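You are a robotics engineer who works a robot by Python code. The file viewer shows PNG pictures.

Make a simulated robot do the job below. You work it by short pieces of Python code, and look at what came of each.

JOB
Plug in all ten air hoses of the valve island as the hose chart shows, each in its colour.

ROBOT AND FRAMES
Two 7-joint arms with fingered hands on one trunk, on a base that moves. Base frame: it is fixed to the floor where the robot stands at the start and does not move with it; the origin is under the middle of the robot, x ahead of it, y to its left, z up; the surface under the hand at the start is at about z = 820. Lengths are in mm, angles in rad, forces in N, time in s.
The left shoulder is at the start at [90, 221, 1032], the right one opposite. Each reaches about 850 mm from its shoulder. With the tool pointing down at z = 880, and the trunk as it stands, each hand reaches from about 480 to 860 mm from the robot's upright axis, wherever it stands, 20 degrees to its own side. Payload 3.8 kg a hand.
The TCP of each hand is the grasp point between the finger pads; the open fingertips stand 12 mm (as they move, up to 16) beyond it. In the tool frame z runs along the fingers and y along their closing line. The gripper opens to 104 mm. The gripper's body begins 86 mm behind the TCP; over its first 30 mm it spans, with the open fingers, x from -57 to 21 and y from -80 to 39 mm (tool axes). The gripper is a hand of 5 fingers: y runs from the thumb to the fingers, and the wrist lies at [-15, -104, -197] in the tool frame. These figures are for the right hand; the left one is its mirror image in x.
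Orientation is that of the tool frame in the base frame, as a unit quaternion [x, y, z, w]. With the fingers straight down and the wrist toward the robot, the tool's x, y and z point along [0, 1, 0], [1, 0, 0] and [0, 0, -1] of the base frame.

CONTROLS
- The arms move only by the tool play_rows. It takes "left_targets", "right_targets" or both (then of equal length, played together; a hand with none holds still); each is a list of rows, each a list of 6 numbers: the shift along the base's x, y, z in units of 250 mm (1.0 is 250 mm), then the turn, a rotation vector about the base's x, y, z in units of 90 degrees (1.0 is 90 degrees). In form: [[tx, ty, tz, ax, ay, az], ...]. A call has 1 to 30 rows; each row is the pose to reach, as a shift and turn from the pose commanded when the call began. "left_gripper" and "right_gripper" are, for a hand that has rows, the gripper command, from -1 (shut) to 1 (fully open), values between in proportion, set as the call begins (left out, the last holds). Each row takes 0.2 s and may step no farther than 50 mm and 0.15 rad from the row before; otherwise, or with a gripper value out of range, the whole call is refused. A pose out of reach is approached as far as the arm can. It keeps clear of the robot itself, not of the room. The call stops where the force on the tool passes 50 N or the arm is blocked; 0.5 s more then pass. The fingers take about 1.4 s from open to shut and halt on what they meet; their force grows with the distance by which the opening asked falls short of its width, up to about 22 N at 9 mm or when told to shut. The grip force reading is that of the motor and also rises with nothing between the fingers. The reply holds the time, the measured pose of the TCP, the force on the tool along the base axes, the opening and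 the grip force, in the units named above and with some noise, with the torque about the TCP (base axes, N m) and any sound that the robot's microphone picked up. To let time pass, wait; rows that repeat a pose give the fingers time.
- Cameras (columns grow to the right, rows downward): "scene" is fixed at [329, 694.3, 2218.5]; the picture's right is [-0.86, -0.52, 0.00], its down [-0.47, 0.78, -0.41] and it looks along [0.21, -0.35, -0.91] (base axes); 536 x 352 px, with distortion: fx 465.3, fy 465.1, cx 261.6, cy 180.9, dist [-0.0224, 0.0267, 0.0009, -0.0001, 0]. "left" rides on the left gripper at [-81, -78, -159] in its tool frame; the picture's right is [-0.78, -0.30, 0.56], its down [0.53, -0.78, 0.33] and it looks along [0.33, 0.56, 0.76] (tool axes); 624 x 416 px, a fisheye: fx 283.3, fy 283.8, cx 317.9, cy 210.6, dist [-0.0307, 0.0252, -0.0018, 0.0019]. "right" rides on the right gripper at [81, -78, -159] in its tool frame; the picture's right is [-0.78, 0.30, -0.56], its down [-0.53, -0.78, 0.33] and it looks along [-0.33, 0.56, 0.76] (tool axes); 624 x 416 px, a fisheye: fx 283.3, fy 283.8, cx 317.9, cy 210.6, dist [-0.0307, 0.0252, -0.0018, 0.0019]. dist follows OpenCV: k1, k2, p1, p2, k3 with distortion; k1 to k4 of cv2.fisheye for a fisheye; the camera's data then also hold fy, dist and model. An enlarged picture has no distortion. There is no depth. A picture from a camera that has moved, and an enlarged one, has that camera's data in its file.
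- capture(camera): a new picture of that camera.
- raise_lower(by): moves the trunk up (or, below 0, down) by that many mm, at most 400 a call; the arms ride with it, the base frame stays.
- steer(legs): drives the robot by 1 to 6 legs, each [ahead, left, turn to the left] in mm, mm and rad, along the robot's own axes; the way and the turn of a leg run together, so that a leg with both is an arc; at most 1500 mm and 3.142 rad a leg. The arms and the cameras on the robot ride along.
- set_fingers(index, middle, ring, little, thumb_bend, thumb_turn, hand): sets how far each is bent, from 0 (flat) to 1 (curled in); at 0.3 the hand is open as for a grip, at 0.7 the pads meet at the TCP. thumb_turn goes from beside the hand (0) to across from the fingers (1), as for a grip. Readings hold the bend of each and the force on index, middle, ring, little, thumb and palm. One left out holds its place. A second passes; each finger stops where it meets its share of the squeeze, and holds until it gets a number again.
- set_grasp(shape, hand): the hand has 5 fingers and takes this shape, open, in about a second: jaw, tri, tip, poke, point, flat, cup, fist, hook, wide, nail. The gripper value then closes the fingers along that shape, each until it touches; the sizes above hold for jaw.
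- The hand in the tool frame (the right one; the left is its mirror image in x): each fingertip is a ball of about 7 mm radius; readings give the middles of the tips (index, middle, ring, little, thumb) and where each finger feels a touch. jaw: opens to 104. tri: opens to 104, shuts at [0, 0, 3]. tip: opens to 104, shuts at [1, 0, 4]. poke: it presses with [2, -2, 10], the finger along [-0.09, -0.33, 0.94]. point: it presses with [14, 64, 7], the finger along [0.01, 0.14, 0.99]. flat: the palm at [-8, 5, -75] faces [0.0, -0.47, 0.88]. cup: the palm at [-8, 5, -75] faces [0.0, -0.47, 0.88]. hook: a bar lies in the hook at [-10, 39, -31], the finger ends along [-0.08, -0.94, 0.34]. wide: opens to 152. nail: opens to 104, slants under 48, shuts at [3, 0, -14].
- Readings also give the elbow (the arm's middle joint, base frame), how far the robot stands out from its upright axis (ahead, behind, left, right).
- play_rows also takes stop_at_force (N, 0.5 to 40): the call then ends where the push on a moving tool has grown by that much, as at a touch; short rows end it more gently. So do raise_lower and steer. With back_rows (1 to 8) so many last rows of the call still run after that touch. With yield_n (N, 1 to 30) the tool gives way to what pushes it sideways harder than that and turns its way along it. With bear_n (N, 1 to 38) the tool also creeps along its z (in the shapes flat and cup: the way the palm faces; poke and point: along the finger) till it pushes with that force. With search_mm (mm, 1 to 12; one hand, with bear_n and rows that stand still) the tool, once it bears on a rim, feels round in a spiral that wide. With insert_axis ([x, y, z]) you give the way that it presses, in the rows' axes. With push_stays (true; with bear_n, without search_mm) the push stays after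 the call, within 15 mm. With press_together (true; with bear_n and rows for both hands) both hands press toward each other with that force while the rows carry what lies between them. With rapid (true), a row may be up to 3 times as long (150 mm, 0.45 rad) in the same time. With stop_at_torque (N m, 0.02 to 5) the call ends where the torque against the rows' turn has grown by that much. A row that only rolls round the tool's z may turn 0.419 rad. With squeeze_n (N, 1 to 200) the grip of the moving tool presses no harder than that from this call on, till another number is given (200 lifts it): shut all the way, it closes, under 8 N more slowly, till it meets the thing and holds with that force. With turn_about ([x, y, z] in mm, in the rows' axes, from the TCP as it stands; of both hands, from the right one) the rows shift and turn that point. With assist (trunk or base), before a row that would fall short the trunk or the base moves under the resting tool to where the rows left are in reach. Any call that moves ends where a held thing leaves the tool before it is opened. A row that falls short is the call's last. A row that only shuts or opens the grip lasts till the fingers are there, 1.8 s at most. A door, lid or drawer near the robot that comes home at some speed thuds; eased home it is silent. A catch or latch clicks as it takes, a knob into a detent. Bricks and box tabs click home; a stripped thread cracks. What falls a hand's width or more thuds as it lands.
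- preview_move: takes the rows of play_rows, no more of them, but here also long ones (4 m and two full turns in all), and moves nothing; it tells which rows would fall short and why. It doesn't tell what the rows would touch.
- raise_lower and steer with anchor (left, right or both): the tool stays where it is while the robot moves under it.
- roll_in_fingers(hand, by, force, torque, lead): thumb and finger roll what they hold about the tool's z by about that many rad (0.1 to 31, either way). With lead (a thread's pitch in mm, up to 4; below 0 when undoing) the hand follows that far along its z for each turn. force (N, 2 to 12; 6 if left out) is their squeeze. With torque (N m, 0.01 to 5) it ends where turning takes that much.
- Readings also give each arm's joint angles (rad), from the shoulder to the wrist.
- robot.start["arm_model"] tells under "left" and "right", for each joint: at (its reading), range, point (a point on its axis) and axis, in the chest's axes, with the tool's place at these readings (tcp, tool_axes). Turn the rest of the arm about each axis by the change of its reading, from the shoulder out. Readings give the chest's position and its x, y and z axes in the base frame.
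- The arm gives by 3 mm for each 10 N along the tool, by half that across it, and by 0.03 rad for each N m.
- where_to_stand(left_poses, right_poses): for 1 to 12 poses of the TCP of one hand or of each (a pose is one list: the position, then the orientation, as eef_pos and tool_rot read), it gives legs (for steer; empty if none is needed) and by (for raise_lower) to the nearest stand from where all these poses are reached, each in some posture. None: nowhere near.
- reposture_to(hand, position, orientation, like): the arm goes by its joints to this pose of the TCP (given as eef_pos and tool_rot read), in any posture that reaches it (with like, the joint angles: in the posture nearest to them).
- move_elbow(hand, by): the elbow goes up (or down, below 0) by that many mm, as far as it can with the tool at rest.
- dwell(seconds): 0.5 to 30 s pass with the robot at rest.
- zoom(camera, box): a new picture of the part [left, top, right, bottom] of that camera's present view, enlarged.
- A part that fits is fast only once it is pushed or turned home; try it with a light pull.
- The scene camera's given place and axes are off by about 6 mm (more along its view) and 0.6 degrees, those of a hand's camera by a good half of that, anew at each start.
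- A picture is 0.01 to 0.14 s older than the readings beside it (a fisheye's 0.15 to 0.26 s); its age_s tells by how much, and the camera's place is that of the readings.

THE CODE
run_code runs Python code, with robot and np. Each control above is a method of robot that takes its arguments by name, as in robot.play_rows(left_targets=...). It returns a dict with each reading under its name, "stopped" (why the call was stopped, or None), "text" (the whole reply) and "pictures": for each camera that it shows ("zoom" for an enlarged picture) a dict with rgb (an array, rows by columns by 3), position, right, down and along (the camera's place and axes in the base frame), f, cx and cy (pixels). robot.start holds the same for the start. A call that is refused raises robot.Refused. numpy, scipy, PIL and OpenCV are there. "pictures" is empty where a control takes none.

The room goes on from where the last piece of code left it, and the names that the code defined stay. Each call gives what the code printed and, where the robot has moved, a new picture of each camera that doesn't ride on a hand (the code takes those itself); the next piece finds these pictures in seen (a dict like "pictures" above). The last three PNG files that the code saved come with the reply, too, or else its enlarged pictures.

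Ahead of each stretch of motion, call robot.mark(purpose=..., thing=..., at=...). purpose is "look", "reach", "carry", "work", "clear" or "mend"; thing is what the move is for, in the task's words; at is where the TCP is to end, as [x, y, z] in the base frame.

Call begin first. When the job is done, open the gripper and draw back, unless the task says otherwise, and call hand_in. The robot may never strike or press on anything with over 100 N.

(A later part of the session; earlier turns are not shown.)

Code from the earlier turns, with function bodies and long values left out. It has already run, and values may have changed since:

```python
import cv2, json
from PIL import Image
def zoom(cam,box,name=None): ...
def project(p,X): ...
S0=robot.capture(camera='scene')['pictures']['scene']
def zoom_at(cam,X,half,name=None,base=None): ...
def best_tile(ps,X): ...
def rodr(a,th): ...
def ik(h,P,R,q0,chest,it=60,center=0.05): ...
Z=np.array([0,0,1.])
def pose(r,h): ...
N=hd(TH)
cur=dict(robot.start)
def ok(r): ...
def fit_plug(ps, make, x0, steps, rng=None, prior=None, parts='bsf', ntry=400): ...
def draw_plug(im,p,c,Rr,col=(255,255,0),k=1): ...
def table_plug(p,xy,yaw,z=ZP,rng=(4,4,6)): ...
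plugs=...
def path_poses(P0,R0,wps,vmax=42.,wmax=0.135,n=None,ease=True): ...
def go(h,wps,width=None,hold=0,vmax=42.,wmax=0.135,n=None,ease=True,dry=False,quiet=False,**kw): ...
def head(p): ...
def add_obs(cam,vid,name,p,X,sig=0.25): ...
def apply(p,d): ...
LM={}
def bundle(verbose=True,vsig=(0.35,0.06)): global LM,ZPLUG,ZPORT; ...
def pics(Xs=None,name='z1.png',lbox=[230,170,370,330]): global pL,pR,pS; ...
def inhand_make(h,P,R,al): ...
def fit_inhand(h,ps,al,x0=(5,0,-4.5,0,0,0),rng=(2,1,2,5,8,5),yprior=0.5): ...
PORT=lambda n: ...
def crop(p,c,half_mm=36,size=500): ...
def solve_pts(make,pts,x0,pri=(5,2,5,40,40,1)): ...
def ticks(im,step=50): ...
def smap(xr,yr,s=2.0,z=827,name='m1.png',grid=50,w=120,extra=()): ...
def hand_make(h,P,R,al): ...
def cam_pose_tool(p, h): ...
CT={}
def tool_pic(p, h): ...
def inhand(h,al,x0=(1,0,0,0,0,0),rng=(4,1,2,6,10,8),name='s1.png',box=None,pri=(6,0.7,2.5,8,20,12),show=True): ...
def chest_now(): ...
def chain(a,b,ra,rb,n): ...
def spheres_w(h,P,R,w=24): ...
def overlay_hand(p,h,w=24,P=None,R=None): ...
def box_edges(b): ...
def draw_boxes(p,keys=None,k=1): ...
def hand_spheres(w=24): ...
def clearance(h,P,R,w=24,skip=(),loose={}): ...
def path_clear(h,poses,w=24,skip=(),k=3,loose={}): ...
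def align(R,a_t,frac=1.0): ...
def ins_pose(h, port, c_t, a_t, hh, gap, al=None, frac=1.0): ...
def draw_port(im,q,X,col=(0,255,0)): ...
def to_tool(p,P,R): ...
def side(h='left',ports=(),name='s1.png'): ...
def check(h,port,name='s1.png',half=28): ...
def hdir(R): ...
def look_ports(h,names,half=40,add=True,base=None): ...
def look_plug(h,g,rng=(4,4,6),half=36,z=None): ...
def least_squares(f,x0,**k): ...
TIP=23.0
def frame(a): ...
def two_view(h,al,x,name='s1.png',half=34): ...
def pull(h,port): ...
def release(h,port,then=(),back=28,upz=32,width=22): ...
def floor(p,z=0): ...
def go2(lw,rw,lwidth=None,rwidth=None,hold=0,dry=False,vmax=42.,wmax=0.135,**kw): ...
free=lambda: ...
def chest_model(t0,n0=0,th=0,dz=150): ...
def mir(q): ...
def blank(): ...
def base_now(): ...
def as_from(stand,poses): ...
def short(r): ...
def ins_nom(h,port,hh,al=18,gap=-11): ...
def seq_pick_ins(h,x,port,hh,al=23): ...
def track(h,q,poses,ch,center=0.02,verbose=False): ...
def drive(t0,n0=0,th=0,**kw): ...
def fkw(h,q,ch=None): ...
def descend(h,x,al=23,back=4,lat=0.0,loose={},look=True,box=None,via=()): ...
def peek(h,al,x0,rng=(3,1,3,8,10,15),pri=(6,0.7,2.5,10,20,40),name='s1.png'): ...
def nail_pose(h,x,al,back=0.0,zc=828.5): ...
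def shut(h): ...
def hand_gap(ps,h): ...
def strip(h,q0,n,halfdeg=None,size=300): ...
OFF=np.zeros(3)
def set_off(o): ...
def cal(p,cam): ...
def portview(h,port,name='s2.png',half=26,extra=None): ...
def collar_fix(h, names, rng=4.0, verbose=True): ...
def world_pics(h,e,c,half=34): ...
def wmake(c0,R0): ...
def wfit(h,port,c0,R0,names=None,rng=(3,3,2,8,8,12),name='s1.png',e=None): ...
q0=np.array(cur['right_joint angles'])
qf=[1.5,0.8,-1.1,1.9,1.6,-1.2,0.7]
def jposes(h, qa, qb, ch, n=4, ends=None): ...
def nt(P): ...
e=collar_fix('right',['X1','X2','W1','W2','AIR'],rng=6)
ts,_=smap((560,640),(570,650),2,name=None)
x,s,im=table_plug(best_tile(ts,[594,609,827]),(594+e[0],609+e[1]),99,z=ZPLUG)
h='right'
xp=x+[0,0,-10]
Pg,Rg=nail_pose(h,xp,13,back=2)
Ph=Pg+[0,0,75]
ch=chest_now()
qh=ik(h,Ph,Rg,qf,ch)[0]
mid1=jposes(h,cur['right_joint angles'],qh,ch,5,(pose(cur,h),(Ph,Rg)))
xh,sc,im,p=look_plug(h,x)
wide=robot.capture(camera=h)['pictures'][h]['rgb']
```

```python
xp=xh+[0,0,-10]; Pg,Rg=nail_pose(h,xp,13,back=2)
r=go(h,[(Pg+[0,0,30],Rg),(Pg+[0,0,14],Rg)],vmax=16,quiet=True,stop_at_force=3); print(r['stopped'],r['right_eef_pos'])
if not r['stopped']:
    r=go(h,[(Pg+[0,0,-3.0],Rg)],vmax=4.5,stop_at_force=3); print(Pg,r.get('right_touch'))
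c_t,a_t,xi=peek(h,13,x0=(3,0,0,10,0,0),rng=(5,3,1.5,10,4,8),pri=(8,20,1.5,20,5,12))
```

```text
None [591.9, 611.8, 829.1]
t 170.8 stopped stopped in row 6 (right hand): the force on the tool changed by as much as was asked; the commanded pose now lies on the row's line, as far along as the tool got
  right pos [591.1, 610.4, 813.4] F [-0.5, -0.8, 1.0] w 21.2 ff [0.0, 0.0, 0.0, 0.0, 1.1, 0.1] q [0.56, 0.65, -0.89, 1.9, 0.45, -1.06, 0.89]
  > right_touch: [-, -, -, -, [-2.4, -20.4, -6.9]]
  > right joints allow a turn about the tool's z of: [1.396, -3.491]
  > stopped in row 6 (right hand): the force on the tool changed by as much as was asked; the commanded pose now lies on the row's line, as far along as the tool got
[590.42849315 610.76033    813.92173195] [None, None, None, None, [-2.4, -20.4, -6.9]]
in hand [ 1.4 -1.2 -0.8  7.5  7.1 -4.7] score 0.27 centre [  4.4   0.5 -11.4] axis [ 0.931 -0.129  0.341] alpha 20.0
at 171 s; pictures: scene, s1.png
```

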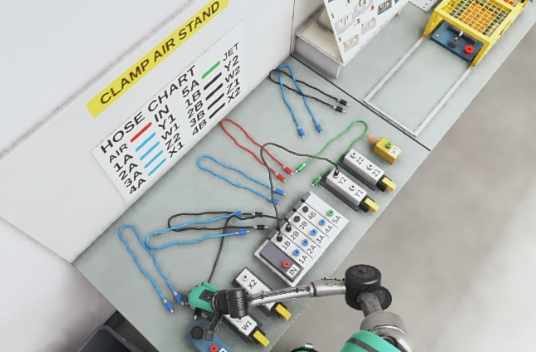

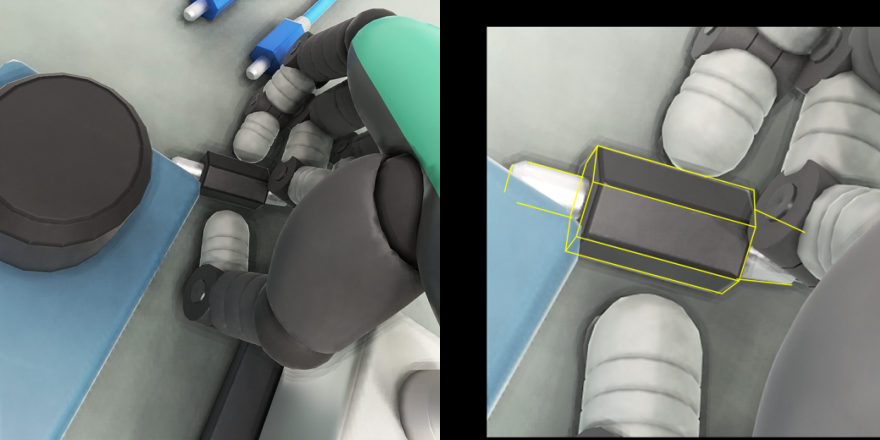

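```python
shut(h); P,R=pose(cur,h)
robot.mark(purpose='carry',thing='black hose plug to W2',at=[float(v) for v in ins_nom(h,'W2',24,16,gap=10)[0]])
r=go(h,[(P+[1,0,12],R),(P+N*6+[0,0,45],R)],vmax=14,hold=1); print(r['right_fingertips'])
c_t,a_t,xi=peek(h,13,x0=(2,0,0,5,0,0),rng=(3,1,3,10,10,30))
```

```text
shut: t 171.8 w 12.6 motor 13.4 [13.4, 0.0, 0.0, 0.0, 13.6, 0.1] [[2.5, 6.5, -14.9], None, None, None, [3.8, -8.9, -14.6]] F [-0.5, -0.7, -0.7] [591.5, 610.0, 812.5]
t 173.4 stopped None
  right pos [596.1, 609.9, 859.5] F [-0.7, -0.2, -0.5] w 9.5 ff [7.5, 0.1, 0.0, 0.1, 7.4, 0.1] q [0.62, 0.65, -0.85, 1.96, 0.52, -1.17, 0.88]
  > right_touch: [[2.6, 7.2, -15.1], -, -, -, [2.4, -8.2, -13.7]]
  > right joints allow a turn about the tool's z of: [1.222, -3.491]
[[3.5, 10.3, -14.1], [-9.5, -2.9, -59.2], [-24.9, -4.0, -66.4], [-37.4, -4.9, -71.2], [3.4, -13.4, -14.7]]
in hand [ 1.4  0.5 -1.5  5.7  5.  31.9] score 0.24 centre [  4.2  -1.2 -10.7] axis [ 0.946 -0.099  0.308] alpha 17.9
at 174 s; pictures: scene, s1.png
```

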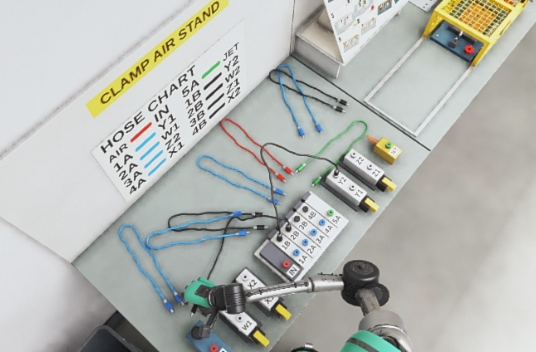

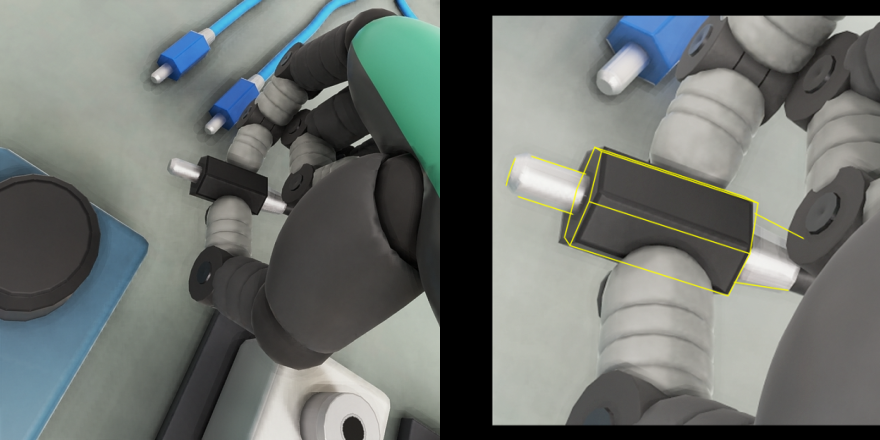

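```python
h='right'; ch=chest_now(); Pi,Ri=ins_nom(h,'W2',24,18,gap=22); Pj=Pi+[0,0,12]
qj,e_,m,_=ik(h,Pj,Ri,q0,ch); print(qj.round(2),e_,m)
mid2=jposes(h,cur['right_joint angles'],qj,ch,5,(pose(cur,h),(Pj,Ri))); print([nt(p) for p,r in mid2])
wps=mid2+[(Pi,Ri)]
go(h,wps,dry=True); print(path_clear(h,path_poses(*pose(cur,h),wps),w=24))
def plug_low(h,ps,c_t,a_t):
    out=[]
    for P_,R_ in ps:
        X=P_+R_@(c_t+TIP*a_t); out.append(nt(X))
    return out
print(plug_low(h,wps,c_t,a_t)); blank()
```

```text
[ 0.11  1.17 -0.48  2.16 -0.97  0.37  0.5 ] 2.5467020698425717e-13 0.35400755912878124
[[537, 658, 891], [557, 629, 934], [543, 625, 968], [503, 638, 974], [446, 644, 944]]
20 rows: every row is in reach
[(14.3, 'W', 'thumb', 0), (21.6, 'X', 'cam', 19), (22.0, 'isl', 'cam', 19)]
[[526, 681, 894], [542, 651, 929], [528, 640, 953], [490, 642, 951], [437, 637, 920], [437, 637, 908]]
at 174 s; pictures: scene, b.png
```

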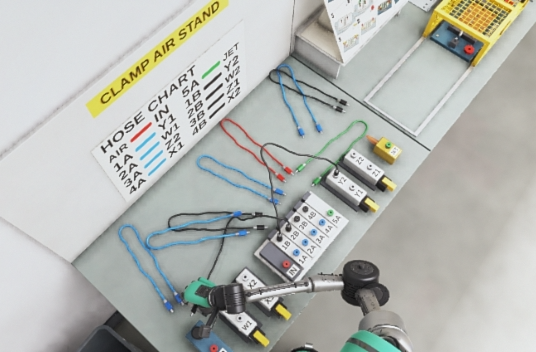

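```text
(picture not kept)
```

```python
r=go(h,wps,hold=1); print(r['right_fingertips'])
c_t,a_t,xi,im=inhand(h,13,x0=(1.5,0,-1,3,0,30),rng=(3,1,3,10,20,30),pri=(6,1.5,2.5,10,30,60),name='s2.png')
portview(h,'W2','s1.png',half=40)
```

```text
t 178.4 stopped None
  right pos [550.5, 560.3, 931.7] F [0.1, -0.1, 0.4] w 7.1 ff [9.6, 0.0, 0.0, 0.0, 11.5, 0.0] q [0.16, 1.19, -0.57, 2.14, -0.85, 0.34, 0.38]
  > right_touch: [[5.4, 6.8, -14.3], -, -, -, [3.4, -6.3, -12.6]]
  > right joints allow a turn about the tool's z of: [2.094, -2.094]
[[5.1, 9.9, -13.1], [-9.5, -2.9, -59.2], [-24.9, -4.0, -66.4], [-37.4, -4.9, -71.2], [3.4, -13.4, -14.7]]
in hand [  2.3   0.1   0.6  -5.7 -31.1  14.8] score 0.30 centre [  5.6  -0.8 -12.6] axis [ 0.946  0.085 -0.312] alpha -18.2
view bearing 40, right = [ 0.65 -0.76  0.  ] px/mm 6.5
at 182 s; pictures: scene, s2.png, s1.png
```

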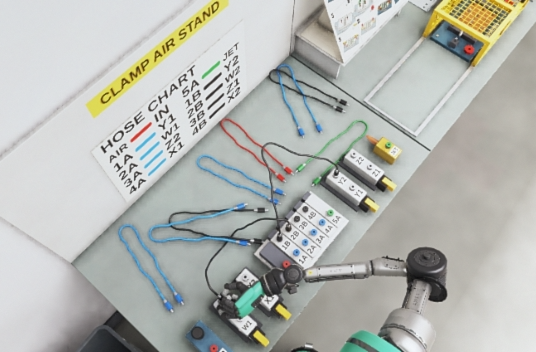

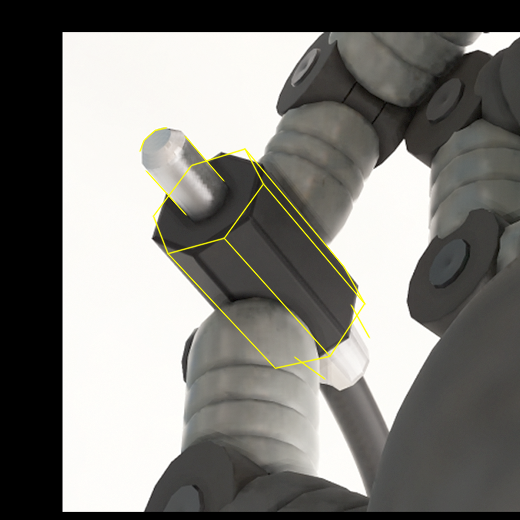

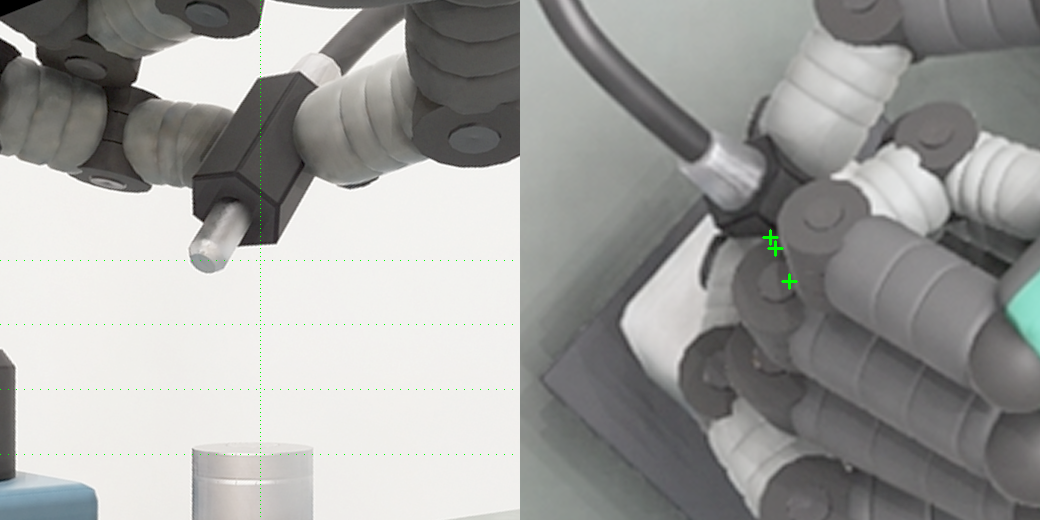

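```python
z=zoom('scene',[150,195,300,315]); Image.fromarray(cv2.resize(z['rgb'],None,fx=1.6,fy=1.6,interpolation=cv2.INTER_CUBIC)).save('s1.png')
a=robot.capture(camera='right')['pictures']['right']['rgb']; b=robot.capture(camera='left')['pictures']['left']['rgb']
Image.fromarray(np.hstack([a,b])).save('s2.png')
```

```text
at 186 s; pictures: s1.png, s2.png
```

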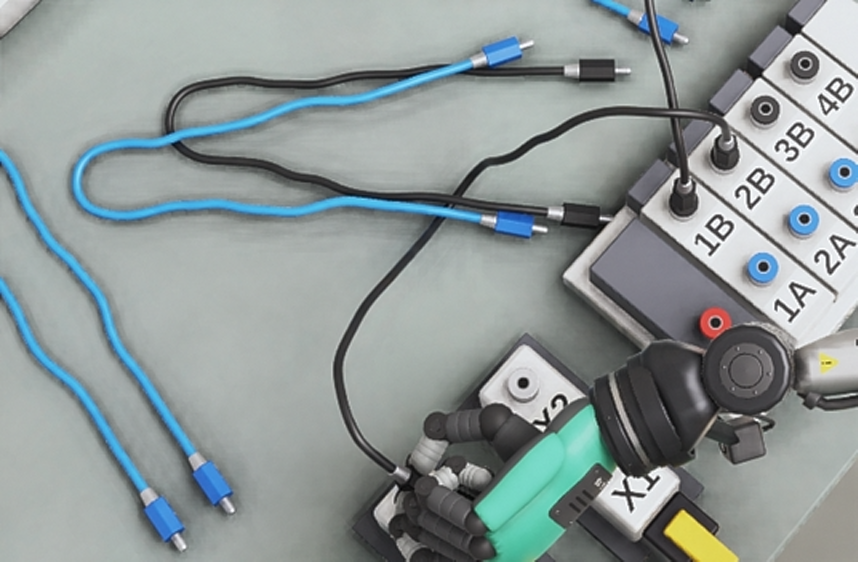

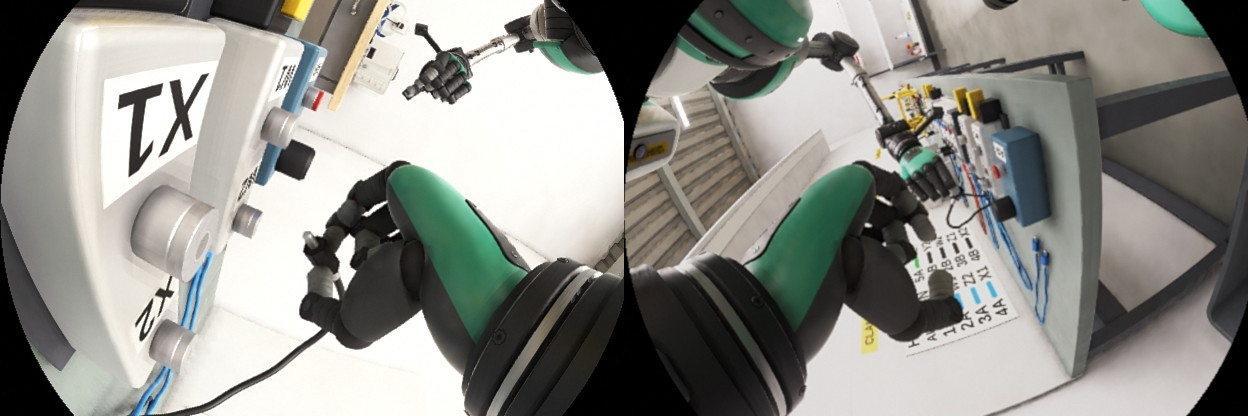

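```python
h='right'; P,R=pose(cur,h); mk=hand_make(h,P,R,13); c0,R0=mk(xi)
cw,Rw,e=wfit(h,'W2',c0,R0,names=['W1','W2','X1','X2','AIR'],rng=(3,3,2,8,8,30))
d=hdir(R); lft=np.cross(Z,d)
def leans(Rw,R):
    d=hdir(R); lft=np.cross(Z,d); return np.degrees(np.arctan2(-Rw[:,0]@d,-Rw[2,0])).round(1),np.degrees(np.arctan2(-Rw[:,0]@lft,-Rw[2,0])).round(1)
print('lean fwd,left',leans(Rw,R),'c_t',R.T@(cw+e-P),'a_t',R.T@Rw[:,0])
q=cal(zoom_at('left',cw,24),'left'); q=crop(q,cw-[0,0,12],45,520); im=(255*(q['rgb']/255.)**0.7).astype(np.uint8); draw_plug(im,q,cw,Rw); draw_port(im,q,LM['W2']); Image.fromarray(im).save('s2.png')
```

```text
ports appear shifted by [0.76 2.16 1.05] {'W1': np.float64(0.8), 'W2': np.float64(0.84), 'X1': np.float64(0.6), 'X2': np.float64(0.72), 'AIR': np.float64(0.92)}
[  0.5  -0.6  -0.4  -1.5 -12.6 -29.9] score 0.24 axis [-0.754 -0.031 -0.656] tip-port [-15.5  -1.3  31.1] centre-port [ 1.8 -0.6 46.2]
lean fwd,left (np.float64(48.4), np.float64(-13.2)) c_t [  4.47128194   0.42365197 -11.28136651] a_t [ 0.85172564  0.1525285  -0.50129681]
at 196 s; pictures: s1.png, s2.png
```

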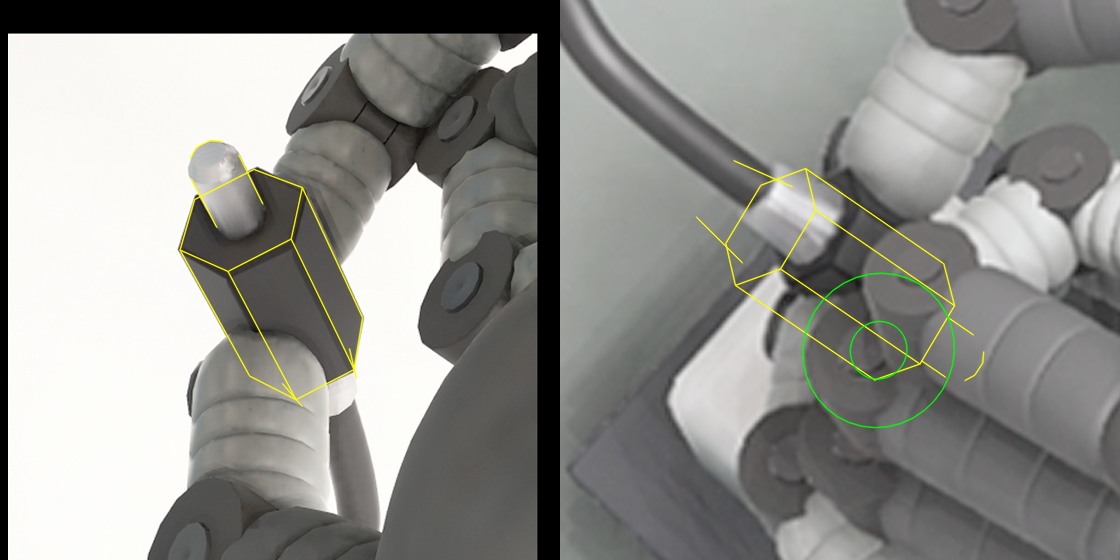

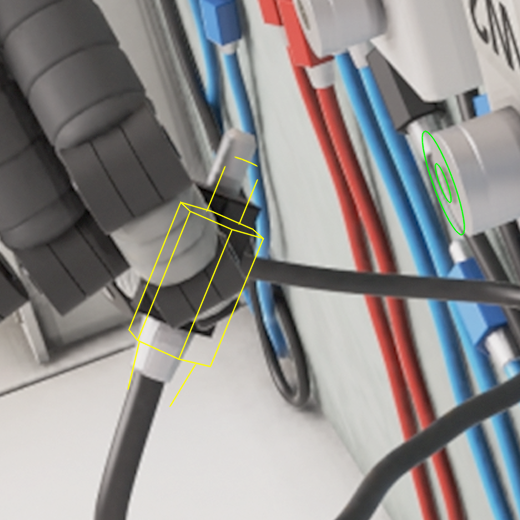

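```python
def cam_base(h):
    # the hand camera's full picture data without taking a picture
    P,R=pose(cur,h); b=dict(robot.start['pictures'][h]); b['position']=P+R@CT[h][0]; b['right'],b['down'],b['along']=(R@CT[h][1]).T; return b
def zbox(cam,X,hw):
    b=S0 if cam=='scene' else cam_base(cam); u,w=project(b,np.array(X,float)-(OFF if cam=='scene' else 0)); H,Wd=b['rgb'].shape[:2]; hv=hw*(H/Wd if cam=='scene' else 1)
    u=np.clip(u,hw,Wd-hw); w=np.clip(w,hv,H-hv)
    return cal(zoom(cam,[float(v) for v in (u-hw,w-hv,u+hw,w+hv)]),cam)
X=LM['W2']+[0,0,30]
pr=zbox('right',X,75); pl=zbox('left',X,52); ps_=zbox('scene',X,44)
pr['position']=pr['position']-e
v3=[crop(q,cw-[0,0,14],45,520) for q in (pr,pl,ps_)]
ims=[]
for q in v3:
    im=ticks((255*(q['rgb']/255.)**0.65).astype(np.uint8)); draw_port(im,q,LM['W2']); ims.append(im)
Image.fromarray(np.hstack(ims)).save('s1.png')
```

```text
at 196 s; pictures: s1.png
```

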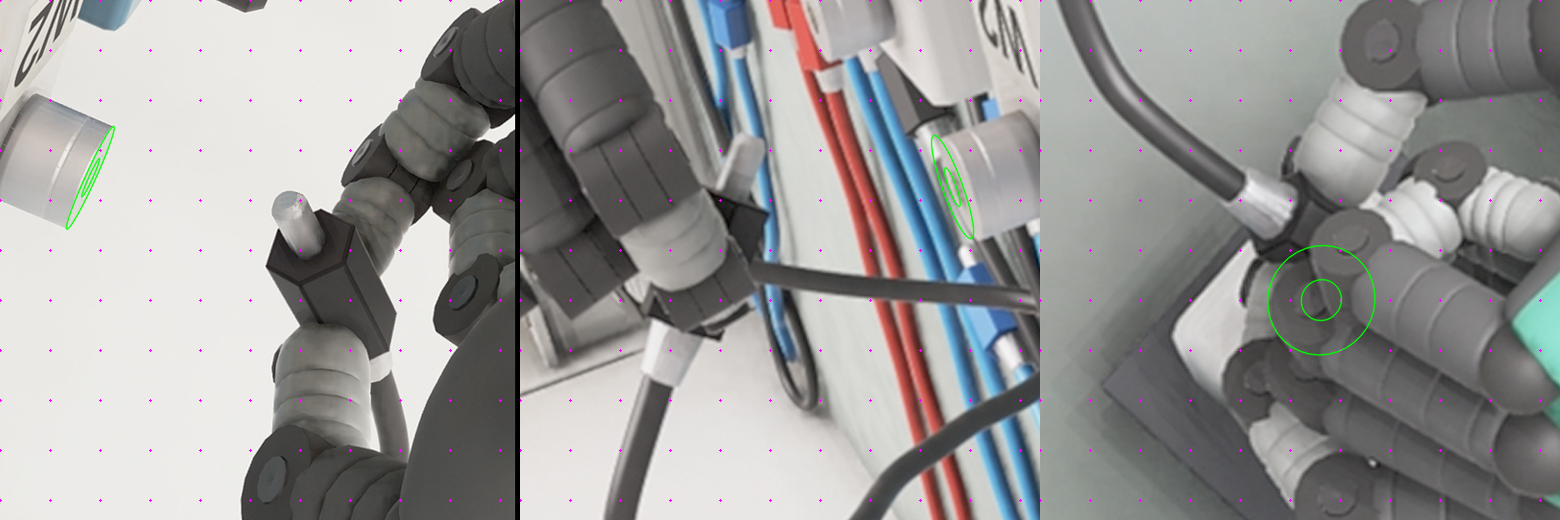

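```python
def wsolve(pts,c0,R0,pri=(10,10,10,40,40,1)):
    mk=wmake(c0,R0); xw,res=solve_pts(mk,pts,np.zeros(6),pri); c,Rw=mk(xw); print('res',res[:-6].round(1)); return c,Rw
A=np.array; v3[1]['position']=v3[1]['position']+[0,0,1.5]
pts=[(v3[0],(TIP,0,0),A([288,205])),(v3[0],(12,0,0),A([312,247])),(v3[0],(-22,0,0),A([372,366])),
     (v3[1],(TIP,0,0),A([229,140])),(v3[1],(12,0,0),A([212,200])),(v3[1],(-12,0,0),A([163,325])),(v3[1],(-22,0,0),A([143,378])),
     (v3[2],(-22,0,0),A([198,185])),(v3[2],(-12,0,0),A([243,215]))]
cw,Rw=wsolve(pts,cw,Rw); P,R=pose(cur,'right')
print('lean',leans(Rw,R),'tip-port',cw+TIP*Rw[:,0]-LM['W2'],'c_t',R.T@(cw+e-P),'a_t',R.T@Rw[:,0])
for hh in (70,80,90,100,110):
    ch=chest_now(); Pi,Ri=ins_nom('right','W2',hh,22,gap=0); q,e_,m,pts_=ik('right',Pi,Ri,cur['right_joint angles'],ch); print(hh,round(e_),round(m,2),q.round(2),'elbow',nt(pts_[3]),'wrist',nt(pts_[5]))
blank()
```

```text
res [-0.3 -0.8 -0.4  0.2  0.7  0.2  1.2 -2.1 -0.8 -2.2 -0.9 -0.8 -1.  -0.7
 -2.6 -0.5 -3.2 -1.8]
lean (np.float64(49.5), np.float64(-9.8)) tip-port [-19.63374567  -5.88179651  30.79709211] c_t [  6.47676063  -2.01785977 -15.57853262] a_t [ 0.8467212   0.10955671 -0.52063475]
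70 0 0.62 [ 0.8   0.92 -0.98  1.5  -0.75  1.39  0.13] elbow [178, 324, 1063] wrist [476, 448, 997]
80 0 0.47 [ 1.02  0.85 -1.22  1.35 -0.67  1.54  0.01] elbow [214, 339, 1082] wrist [508, 458, 997]
90 0 0.34 [ 1.24  0.76 -1.52  1.19 -0.56  1.67 -0.14] elbow [250, 362, 1108] wrist [538, 474, 997]
100 0 0.2 [ 1.41  0.62 -1.8   1.03 -0.45  1.81 -0.31] elbow [282, 396, 1131] wrist [565, 494, 997]
110 0 0.05 [ 1.48  0.45 -1.99  0.85 -0.39  1.96 -0.46] elbow [304, 437, 1141] wrist [589, 519, 997]
at 196 s; pictures: b.png
```

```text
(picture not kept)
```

```python
h='right'; P,R=pose(cur,h); c_t=R.T@(cw+e-P); a_t=R.T@Rw[:,0]; tip_t=c_t+TIP*a_t
R2=rodr(d,np.radians(-5))@R; PT=LM['W2']+e
w1=(PT+d*11+[0,0,12]-R2@tip_t,R2); w2=(PT+d*14.5+[0,0,-4.5]-R2@tip_t,R2)
print(w2[0],path_clear(h,path_poses(P,R,[w1,w2],vmax=5),w=24,k=4))
robot.mark(purpose='work',thing='stand the black plug upright against the collar of W2',at=[float(v) for v in w2[0]])
go(h,[w1,w2],vmax=14,hold=1)
def three(h,port,X=None,half=36,eh=None,name='s1.png',other=True,marks=None):
    X=LM[port]+[0,0,15] if X is None else X; o='left' if h=='right' else 'right'
    pr=zbox(h,X,62); ps_=zbox('scene',X,44); L=[pr]+([zbox(o,X,52)] if other else [])+[ps_]
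    if eh is not None: pr['position']=pr['position']-eh
    v=[crop(q,X,half,520) for q in L]; ims=[]
    for q in v:
        im=ticks((255*(q['rgb']/255.)**0.65).astype(np.uint8)); draw_port(im,q,LM[port])
        for m in (marks or []):
            u,w=project(q,m); cv2.drawMarker(im,(int(u),int(w)),(255,255,0),cv2.MARKER_CROSS,12,1)
        ims.append(im)
    Image.fromarray(np.hstack(ims)).save(name); return v
P,R=pose(cur,h); v3=three(h,'W2',LM['W2']+d*15+[0,0,10],eh=e,marks=[P-e+R@(c_t+m*a_t) for m in (TIP,12,-12,-22)])
```

```text
[583.84772416 571.09886266 896.3888026 ] [(-4.9, 'X', 'cam', 12), (13.0, 'cX1', 'cam', 11), (17.7, 'Xblk', 'cam', 12), (19.7, 'cW1', 'palm', 12)]
t 197.8 stopped None
  right pos [582.3, 570.2, 894.8] F [0.6, -0.6, -0.1] w 7.2 ff [11.9, 0.0, 0.0, 0.0, 13.4, 0.0] q [0.37, 1.07, -0.79, 2.0, -1.06, 0.32, 0.48]
  > right_touch: [[3.2, 6.6, -12.6], -, -, -, [1.5, -8.5, -12.9]]
  > right joints allow a turn about the tool's z of: [2.094, -2.967]
at 200 s; pictures: scene, s1.png
```

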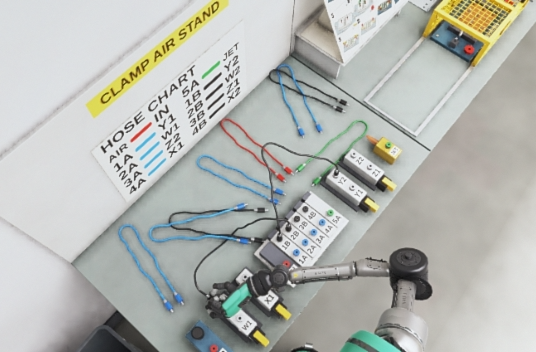

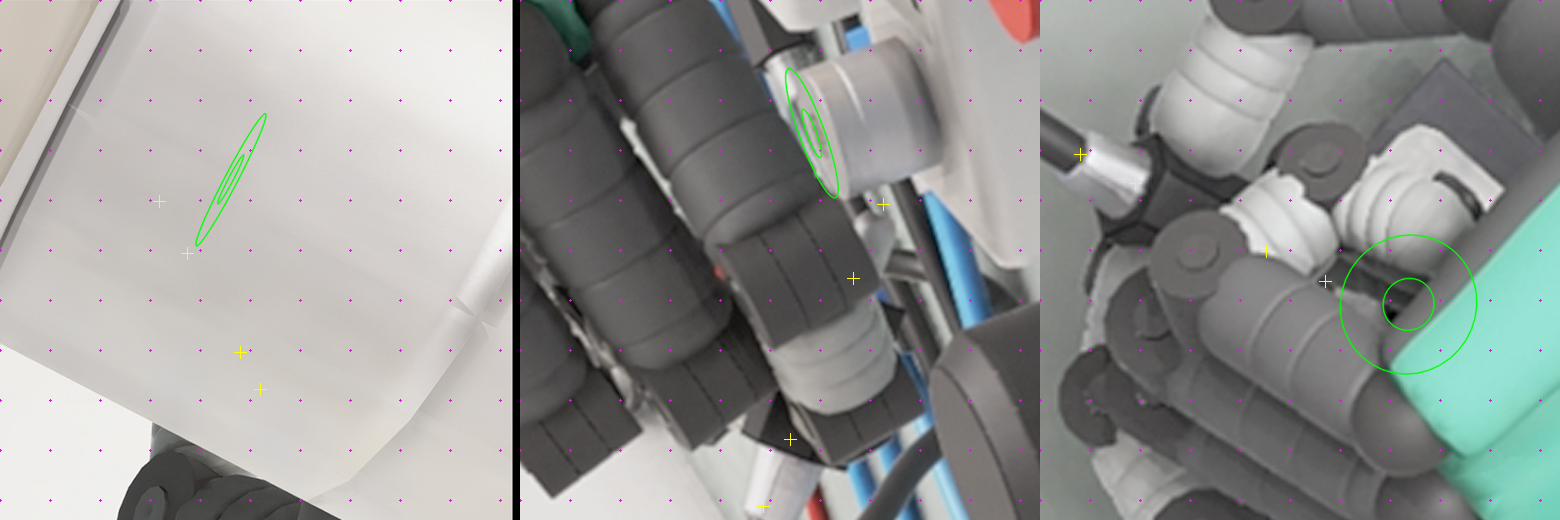

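```python
h='right'; P,R=pose(cur,h); pin_t=c_t-3*a_t; pin0=P+R@pin_t-PT; print('pinch d,lat,z',pin0@d,pin0@lft,pin0[2])
wps=[]
for th,dt in ((50,11.0),(38,10.4),(25,10.2),(12,10.2),(0,10.0)):
    s=1-th/50; pin=d*(dt+26*np.sin(np.radians(th)))+lft*(pin0@lft)*(1-s)+Z*(-6+26*np.cos(np.radians(th)))
    wps.append((PT+pin-R@pin_t,R))
print([w[0].round(1) for w in wps])
r=go(h,wps,vmax=4.5,hold=1,stop_at_force=12); print(r['right_fingertips'])
P,R=pose(cur,h); v3=three(h,'W2',LM['W2']+d*8+[0,0,14],eh=e)
```

```text
pinch d,lat,z 32.429930475821806 -1.8801289177035576 10.840735323105491
[array([580.8, 569.8, 894.7]), array([576.3, 569.2, 898.4]), array([571.2, 568.4, 901.5]), array([565.6, 567.5, 903.4]), array([560.1, 566.5, 904. ])]
t 204.3 stopped None
  right pos [561.5, 567.2, 904.4] F [-0.7, -0.9, -0.3] w 7.0 ff [9.9, 0.0, 0.0, 0.1, 11.1, 0.0] q [0.3, 1.15, -0.74, 2.08, -1.01, 0.29, 0.44]
  > right_touch: [[4.3, 6.4, -13.6], -, -, -, [2.3, -8.1, -13.2]]
  > right joints allow a turn about the tool's z of: [2.094, -2.967]
[[3.3, 10.4, -12.7], [-9.0, -1.2, -59.2], [-24.9, -4.0, -66.4], [-37.4, -4.9, -71.2], [3.4, -13.4, -14.7]]
at 206 s; pictures: scene, s1.png
```

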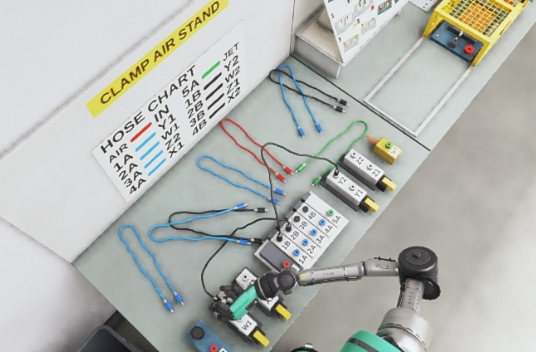

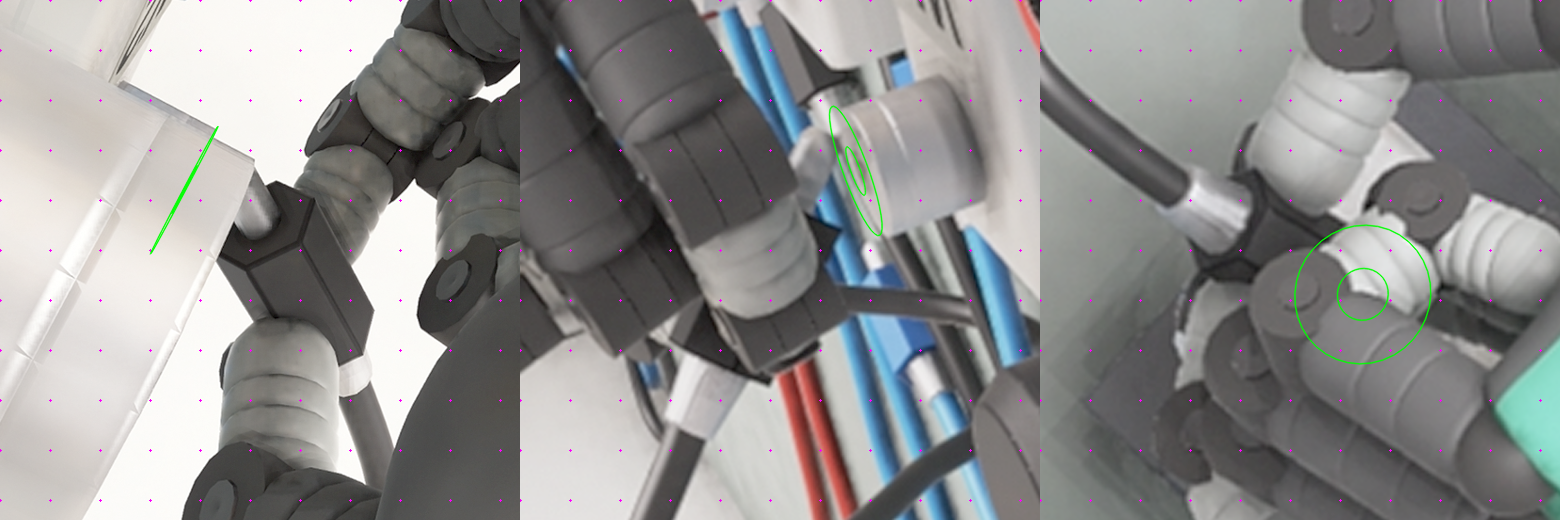

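```python
v3[1]['position']=v3[1]['position']+[0,0,1.5]
pts=[(v3[0],(12,0,0),A([268,225])),(v3[0],(-22,0,0),A([350,385])),
     (v3[1],(TIP,0,0),A([297,137])),(v3[1],(-12,0,0),A([200,362])),(v3[1],(-22,0,0),A([170,428])),
     (v3[2],(-22,0,0),A([143,195])),(v3[2],(-12,0,0),A([197,228]))]
P,R=pose(cur,'right'); cw,Rw=wsolve(pts,P-e+R@c_t,R@R.T@Rw)
tp=cw+TIP*Rw[:,0]-LM['W2']; print('lean',leans(Rw,R),'tip-port d,lat,z',tp@d,tp@lft,tp[2],'c_t',R.T@(cw+e-P),'a_t',R.T@Rw[:,0])
for dy in (0,2,4,6):
    Rn=rodr(Z,np.radians(dy))@R; dn=hdir(Rn)
    print(dy,[clearance(h,PT+dn*a+Z*b-Rn@pin_t,Rn,w=24)[:2] for a,b in ((35,10),(12,17))])
blank()
```

```text
res [-0.2 -0.8  0.6 -3.4  1.3 -3.6 -1.8 -1.3 -1.8 -1.5 -3.1 -2.3 -3.7 -3.3]
lean (np.float64(46.1), np.float64(-5.3)) tip-port d,lat,z -7.452880788436792 2.5422646238927804 4.374006482202617 c_t [  4.82751085  -2.05824032 -16.34815435] a_t [ 0.8701305   0.13854157 -0.4729473 ]
0 [[(-6.0, 'X', 'cam'), (11.9, 'cX1', 'cam')], [(3.0, 'X', 'cam'), (12.1, 'cW2', 'thumb')]]
2 [[(-2.9, 'X', 'cam'), (12.2, 'cX1', 'cam')], [(6.8, 'X', 'cam'), (12.1, 'cW2', 'thumb')]]
4 [[(-0.0, 'X', 'cam'), (13.0, 'cX1', 'cam')], [(10.1, 'isl', 'cam'), (10.4, 'X', 'cam')]]
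6 [[(2.7, 'X', 'cam'), (14.4, 'cX1', 'cam')], [(6.8, 'isl', 'cam'), (12.1, 'cW2', 'thumb')]]
at 206 s; pictures: b.png
```

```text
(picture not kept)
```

```python
h='right'; P,R=pose(cur,h); c_t=R.T@(cw+e-P); a_t=R.T@Rw[:,0]; tip_t=c_t+TIP*a_t; pin_t=tip_t-24.5*a_t
Rn=rodr(Z,np.radians(3))@R; d=hdir(Rn); lft=np.cross(Z,d); print(pin_t,(Rn@(tip_t-pin_t))@lft)
def at_tip(a,b,l=0): return (PT+d*a+lft*l+Z*b-Rn@tip_t,Rn)
def at_pin(a,b,l=0): return (PT+d*a+lft*l+Z*b-Rn@pin_t,Rn)
l0=-(Rn@(tip_t-pin_t))@lft
go(h,[at_tip(11,5),at_tip(15,0),at_tip(14.5,-7.0)],vmax=10,stop_at_force=6)
if not cur['stopped']:
    r=go(h,[at_pin(26,10.3,l0*0.8),at_pin(20.5,13.0,l0*0.6),at_pin(15,15.0,l0*0.4),at_pin(10.5,15.6,l0*0.3)],vmax=4.5,hold=1,stop_at_force=12); print(r['right_fingertips'])
v3=three(h,'W2',LM['W2']+d*10+[0,0,12],eh=e)
```

```text
[  3.5223151   -2.26605268 -15.6387334 ] 1.5658827937548045
t 210.8 stopped None
  right pos [582.3, 571.1, 893.7] F [-0.3, -0.9, -0.6] w 6.8 ff [9.4, 0.0, 0.0, 0.0, 11.7, 0.0] q [0.36, 1.05, -0.76, 1.96, -1.02, 0.41, 0.41]
  > right_touch: [[3.8, 5.8, -13.7], -, -, -, [2.6, -8.2, -11.3]]
  > right joints allow a turn about the tool's z of: [2.269, -1.92]
t 213.1 stopped None
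  right pos [563.5, 566.6, 897.7] F [3.9, -0.8, -0.5] w 3.8 ff [16.8, 0.0, 0.0, 0.0, 18.4, 0.0] q [0.28, 1.11, -0.7, 2.03, -0.97, 0.39, 0.36]
  > right_touch: [[4.7, 5.5, -13.0], -, -, -, [3.6, -7.3, -14.2]]
  > right joints allow a turn about the tool's z of: [2.269, -1.92]
[[4.8, 7.4, -13.8], [-9.0, -1.2, -59.2], [-24.9, -4.0, -66.4], [-37.4, -4.9, -71.2], [3.6, -9.9, -16.7]]
at 213 s; pictures: scene, s1.png
```

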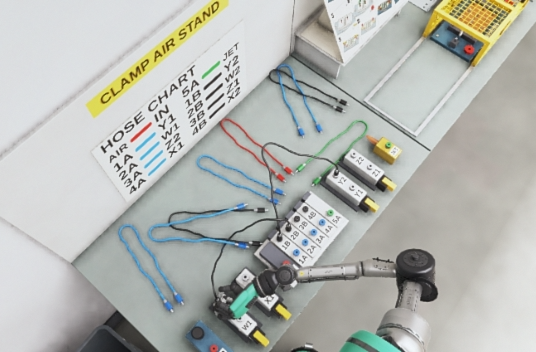

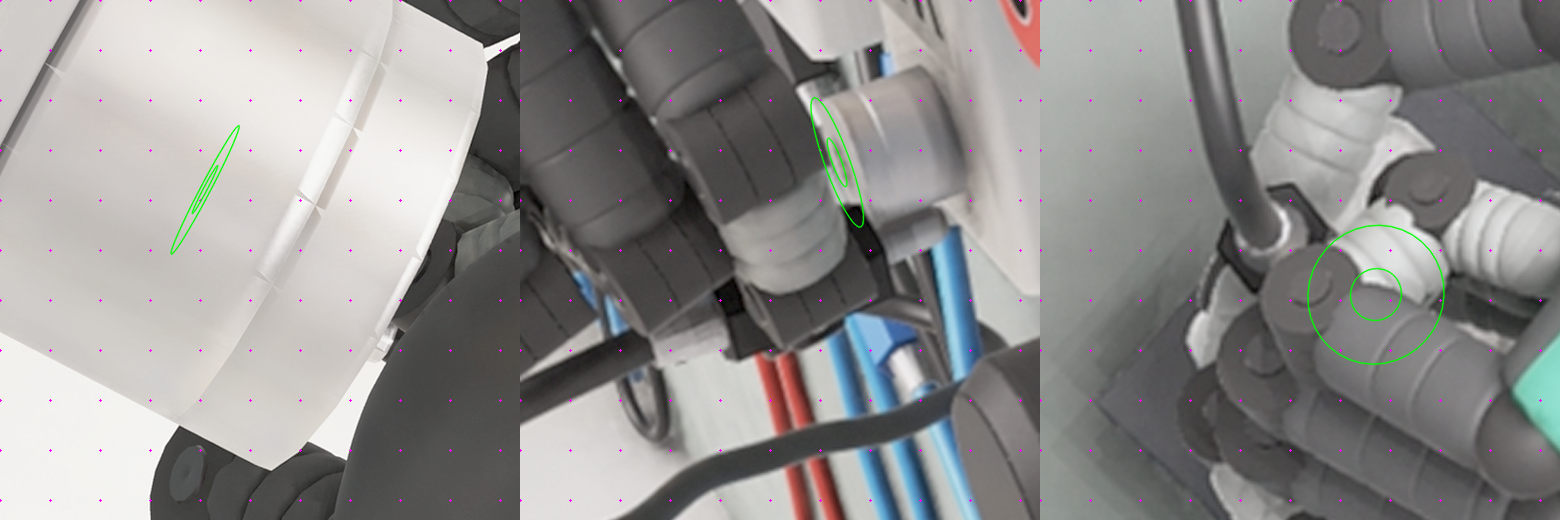

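```python
h='right'; P,R=pose(cur,h)
robot.mark(purpose='carry',thing='black hose plug to the mouth of W2',at=[float(v) for v in P-d*12+[0,0,11]])
r=go(h,[(P+[0,0,6.5]-d*0.8,Rn)],vmax=4.5,hold=1); print(r['right_fingertips'])
v3=three(h,'W2',LM['W2']+d*10+[0,0,14],eh=e)
```

```text
t 214.1 stopped None
  right pos [561.9, 565.9, 903.6] F [3.1, -0.3, -1.2] w 3.0 ff [17.6, 0.0, 0.1, 0.0, 17.6, 0.0] q [0.28, 1.12, -0.7, 2.05, -0.97, 0.38, 0.38]
  > right_touch: [[4.8, 6.0, -11.7], -, -, -, [4.6, -6.6, -14.7]]
  > right joints allow a turn about the tool's z of: [2.269, -1.92]
[[4.8, 7.4, -13.8], [-9.0, -1.2, -59.2], [-24.9, -4.0, -66.4], [-37.4, -4.9, -71.2], [3.6, -9.8, -16.0]]
at 216 s; pictures: scene, s1.png
```

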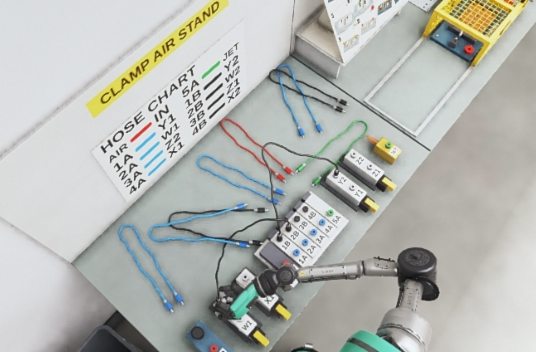

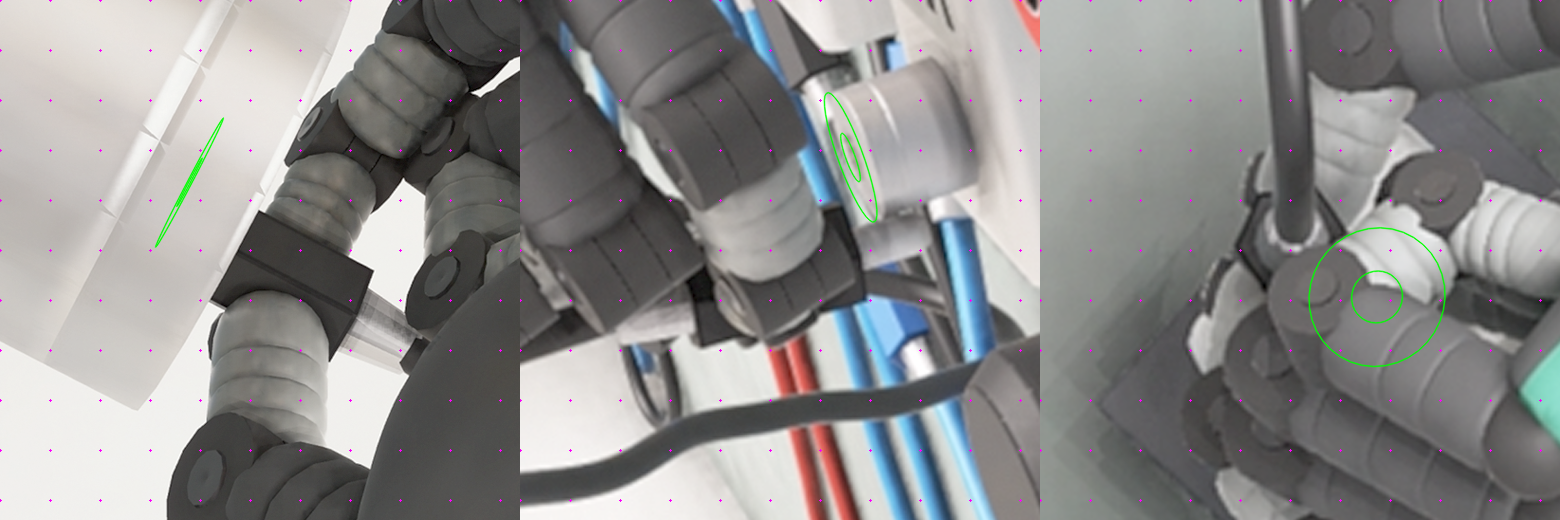

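```python
v3[1]['position']=v3[1]['position']+[0,0,1.5]
pts=[(v3[0],(12,0,0),A([236,255])),(v3[0],(-12,0,0),A([350,316])),(v3[0],(-22,0,0),A([410,355])),
     (v3[1],(TIP,0,0),A([410,232])),(v3[1],(12,0,0),A([340,255])),(v3[1],(-12,0,0),A([172,305])),(v3[1],(-22,0,0),A([102,328])),
     (v3[2],(-22,0,0),A([257,229]))]
R0=np.array([-Z,np.cross(d,-Z),d]).T
P,R=pose(cur,'right'); cw,Rw=wsolve(pts,LM['W2']+d*12+[0,0,18],R0)
tp=cw+TIP*Rw[:,0]-LM['W2']; print('lean',leans(Rw,R),'tip-port d,lat,z',tp@d,tp@lft,tp[2],'c_t',R.T@(cw+e-P),'a_t',R.T@Rw[:,0])
mk=wmake(cw,Rw); best=None
for r0 in (0,20,40):
    xw,s=fit_plug([v3[0]],mk,[0,0,0,0,0,r0],[.7,.7,.7,2,2,4],rng=(1.5,1.5,1.5,4,4,10),prior=lambda x:0.004*((x[:5]/np.array([2,2,2,6,6]))**2).sum(),ntry=200,parts='bf')
    if best is None or s>best[1]: best=(xw,s)
c2,R2=mk(best[0]); tp=c2+TIP*R2[:,0]-LM['W2']; print(best,'lean',leans(R2,R),tp@d,tp@lft,tp[2])
ims=[]
for q in v3:
    im=(255*(q['rgb']/255.)**0.6).astype(np.uint8); draw_plug(im,q,c2,R2); draw_port(im,q,LM['W2']); ims.append(im)
Image.fromarray(np.hstack(ims)).save('s1.png')
```

```text
res [-10.3  -6.1   2.2   0.7   3.5  -0.9  -0.    0.9  -2.3   0.5  -2.2  -0.5
  -2.1  -1.7  -4.2  -3.1]
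lean (np.float64(-4.5), np.float64(-3.2)) tip-port d,lat,z 13.884120154079433 1.5123385462777639 -5.003086224116714 c_t [  5.31915762   0.07634098 -13.11369505] a_t [0.91441272 0.13527806 0.38150914]
(array([ 0.67176111,  0.28314393, -0.68471071,  1.06262809, -2.83918351,
       24.50187416]), np.float64(0.24648693731663698)) lean (np.float64(-7.4), np.float64(-4.3)) 15.740205730397328 2.024392088579858 -5.541616473052386
at 216 s; pictures: s1.png
```

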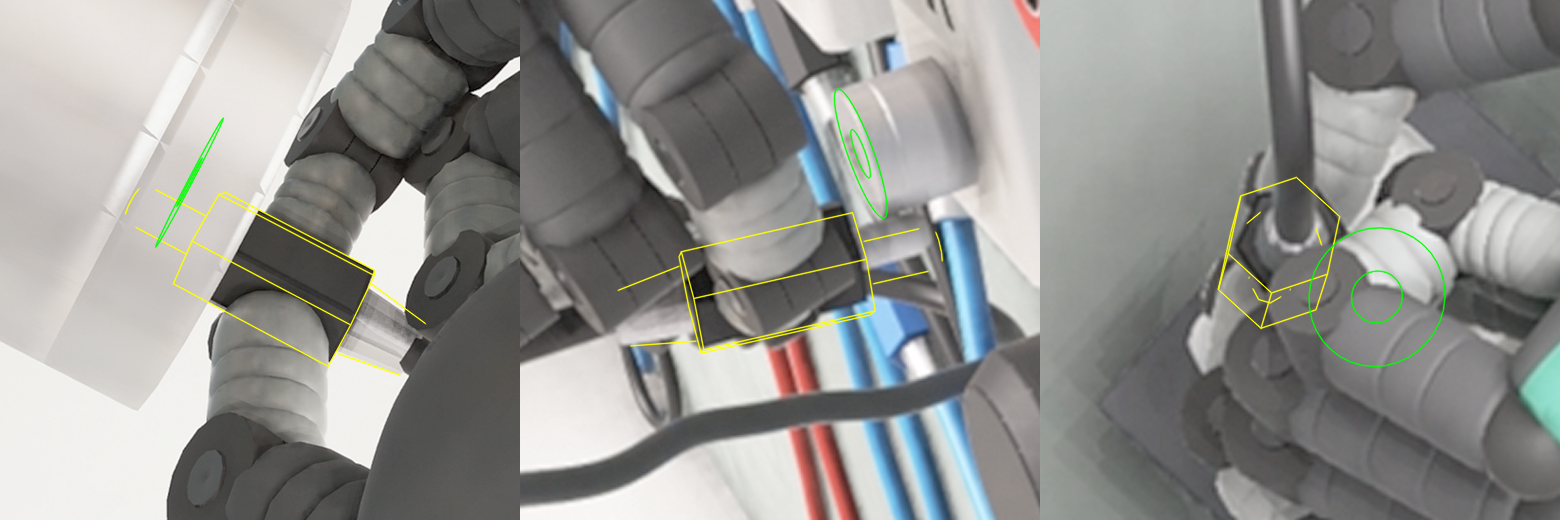

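```python
h='right'; P,R=pose(cur,h)
r=go(h,[(P+[0,0,7.5]+d*1.0,Rn),(P+[0,0,9]-d*4,Rn),(P+[0,0,8.5]-d*8.5-lft*1.5,Rn)],vmax=6,hold=1); print(r['right_fingertips'])
v3=three(h,'W2',LM['W2']+[0,0,18],eh=e)
```

```text
t 220.3 stopped None
  right pos [551.6, 564.1, 913.2] F [0.1, -0.6, 0.6] w 7.4 ff [11.2, 0.0, 0.1, 0.0, 11.2, 0.0] q [0.25, 1.17, -0.67, 2.09, -0.93, 0.37, 0.37]
  > right_touch: [[4.4, 5.6, -14.2], -, -, -, [2.9, -7.9, -14.5]]
  > right joints allow a turn about the tool's z of: [2.269, -1.92]
[[3.9, 9.5, -13.0], [-9.0, -1.2, -59.2], [-24.9, -4.0, -66.4], [-37.4, -4.9, -71.2], [3.2, -12.9, -15.5]]
at 222 s; pictures: scene, s1.png
```

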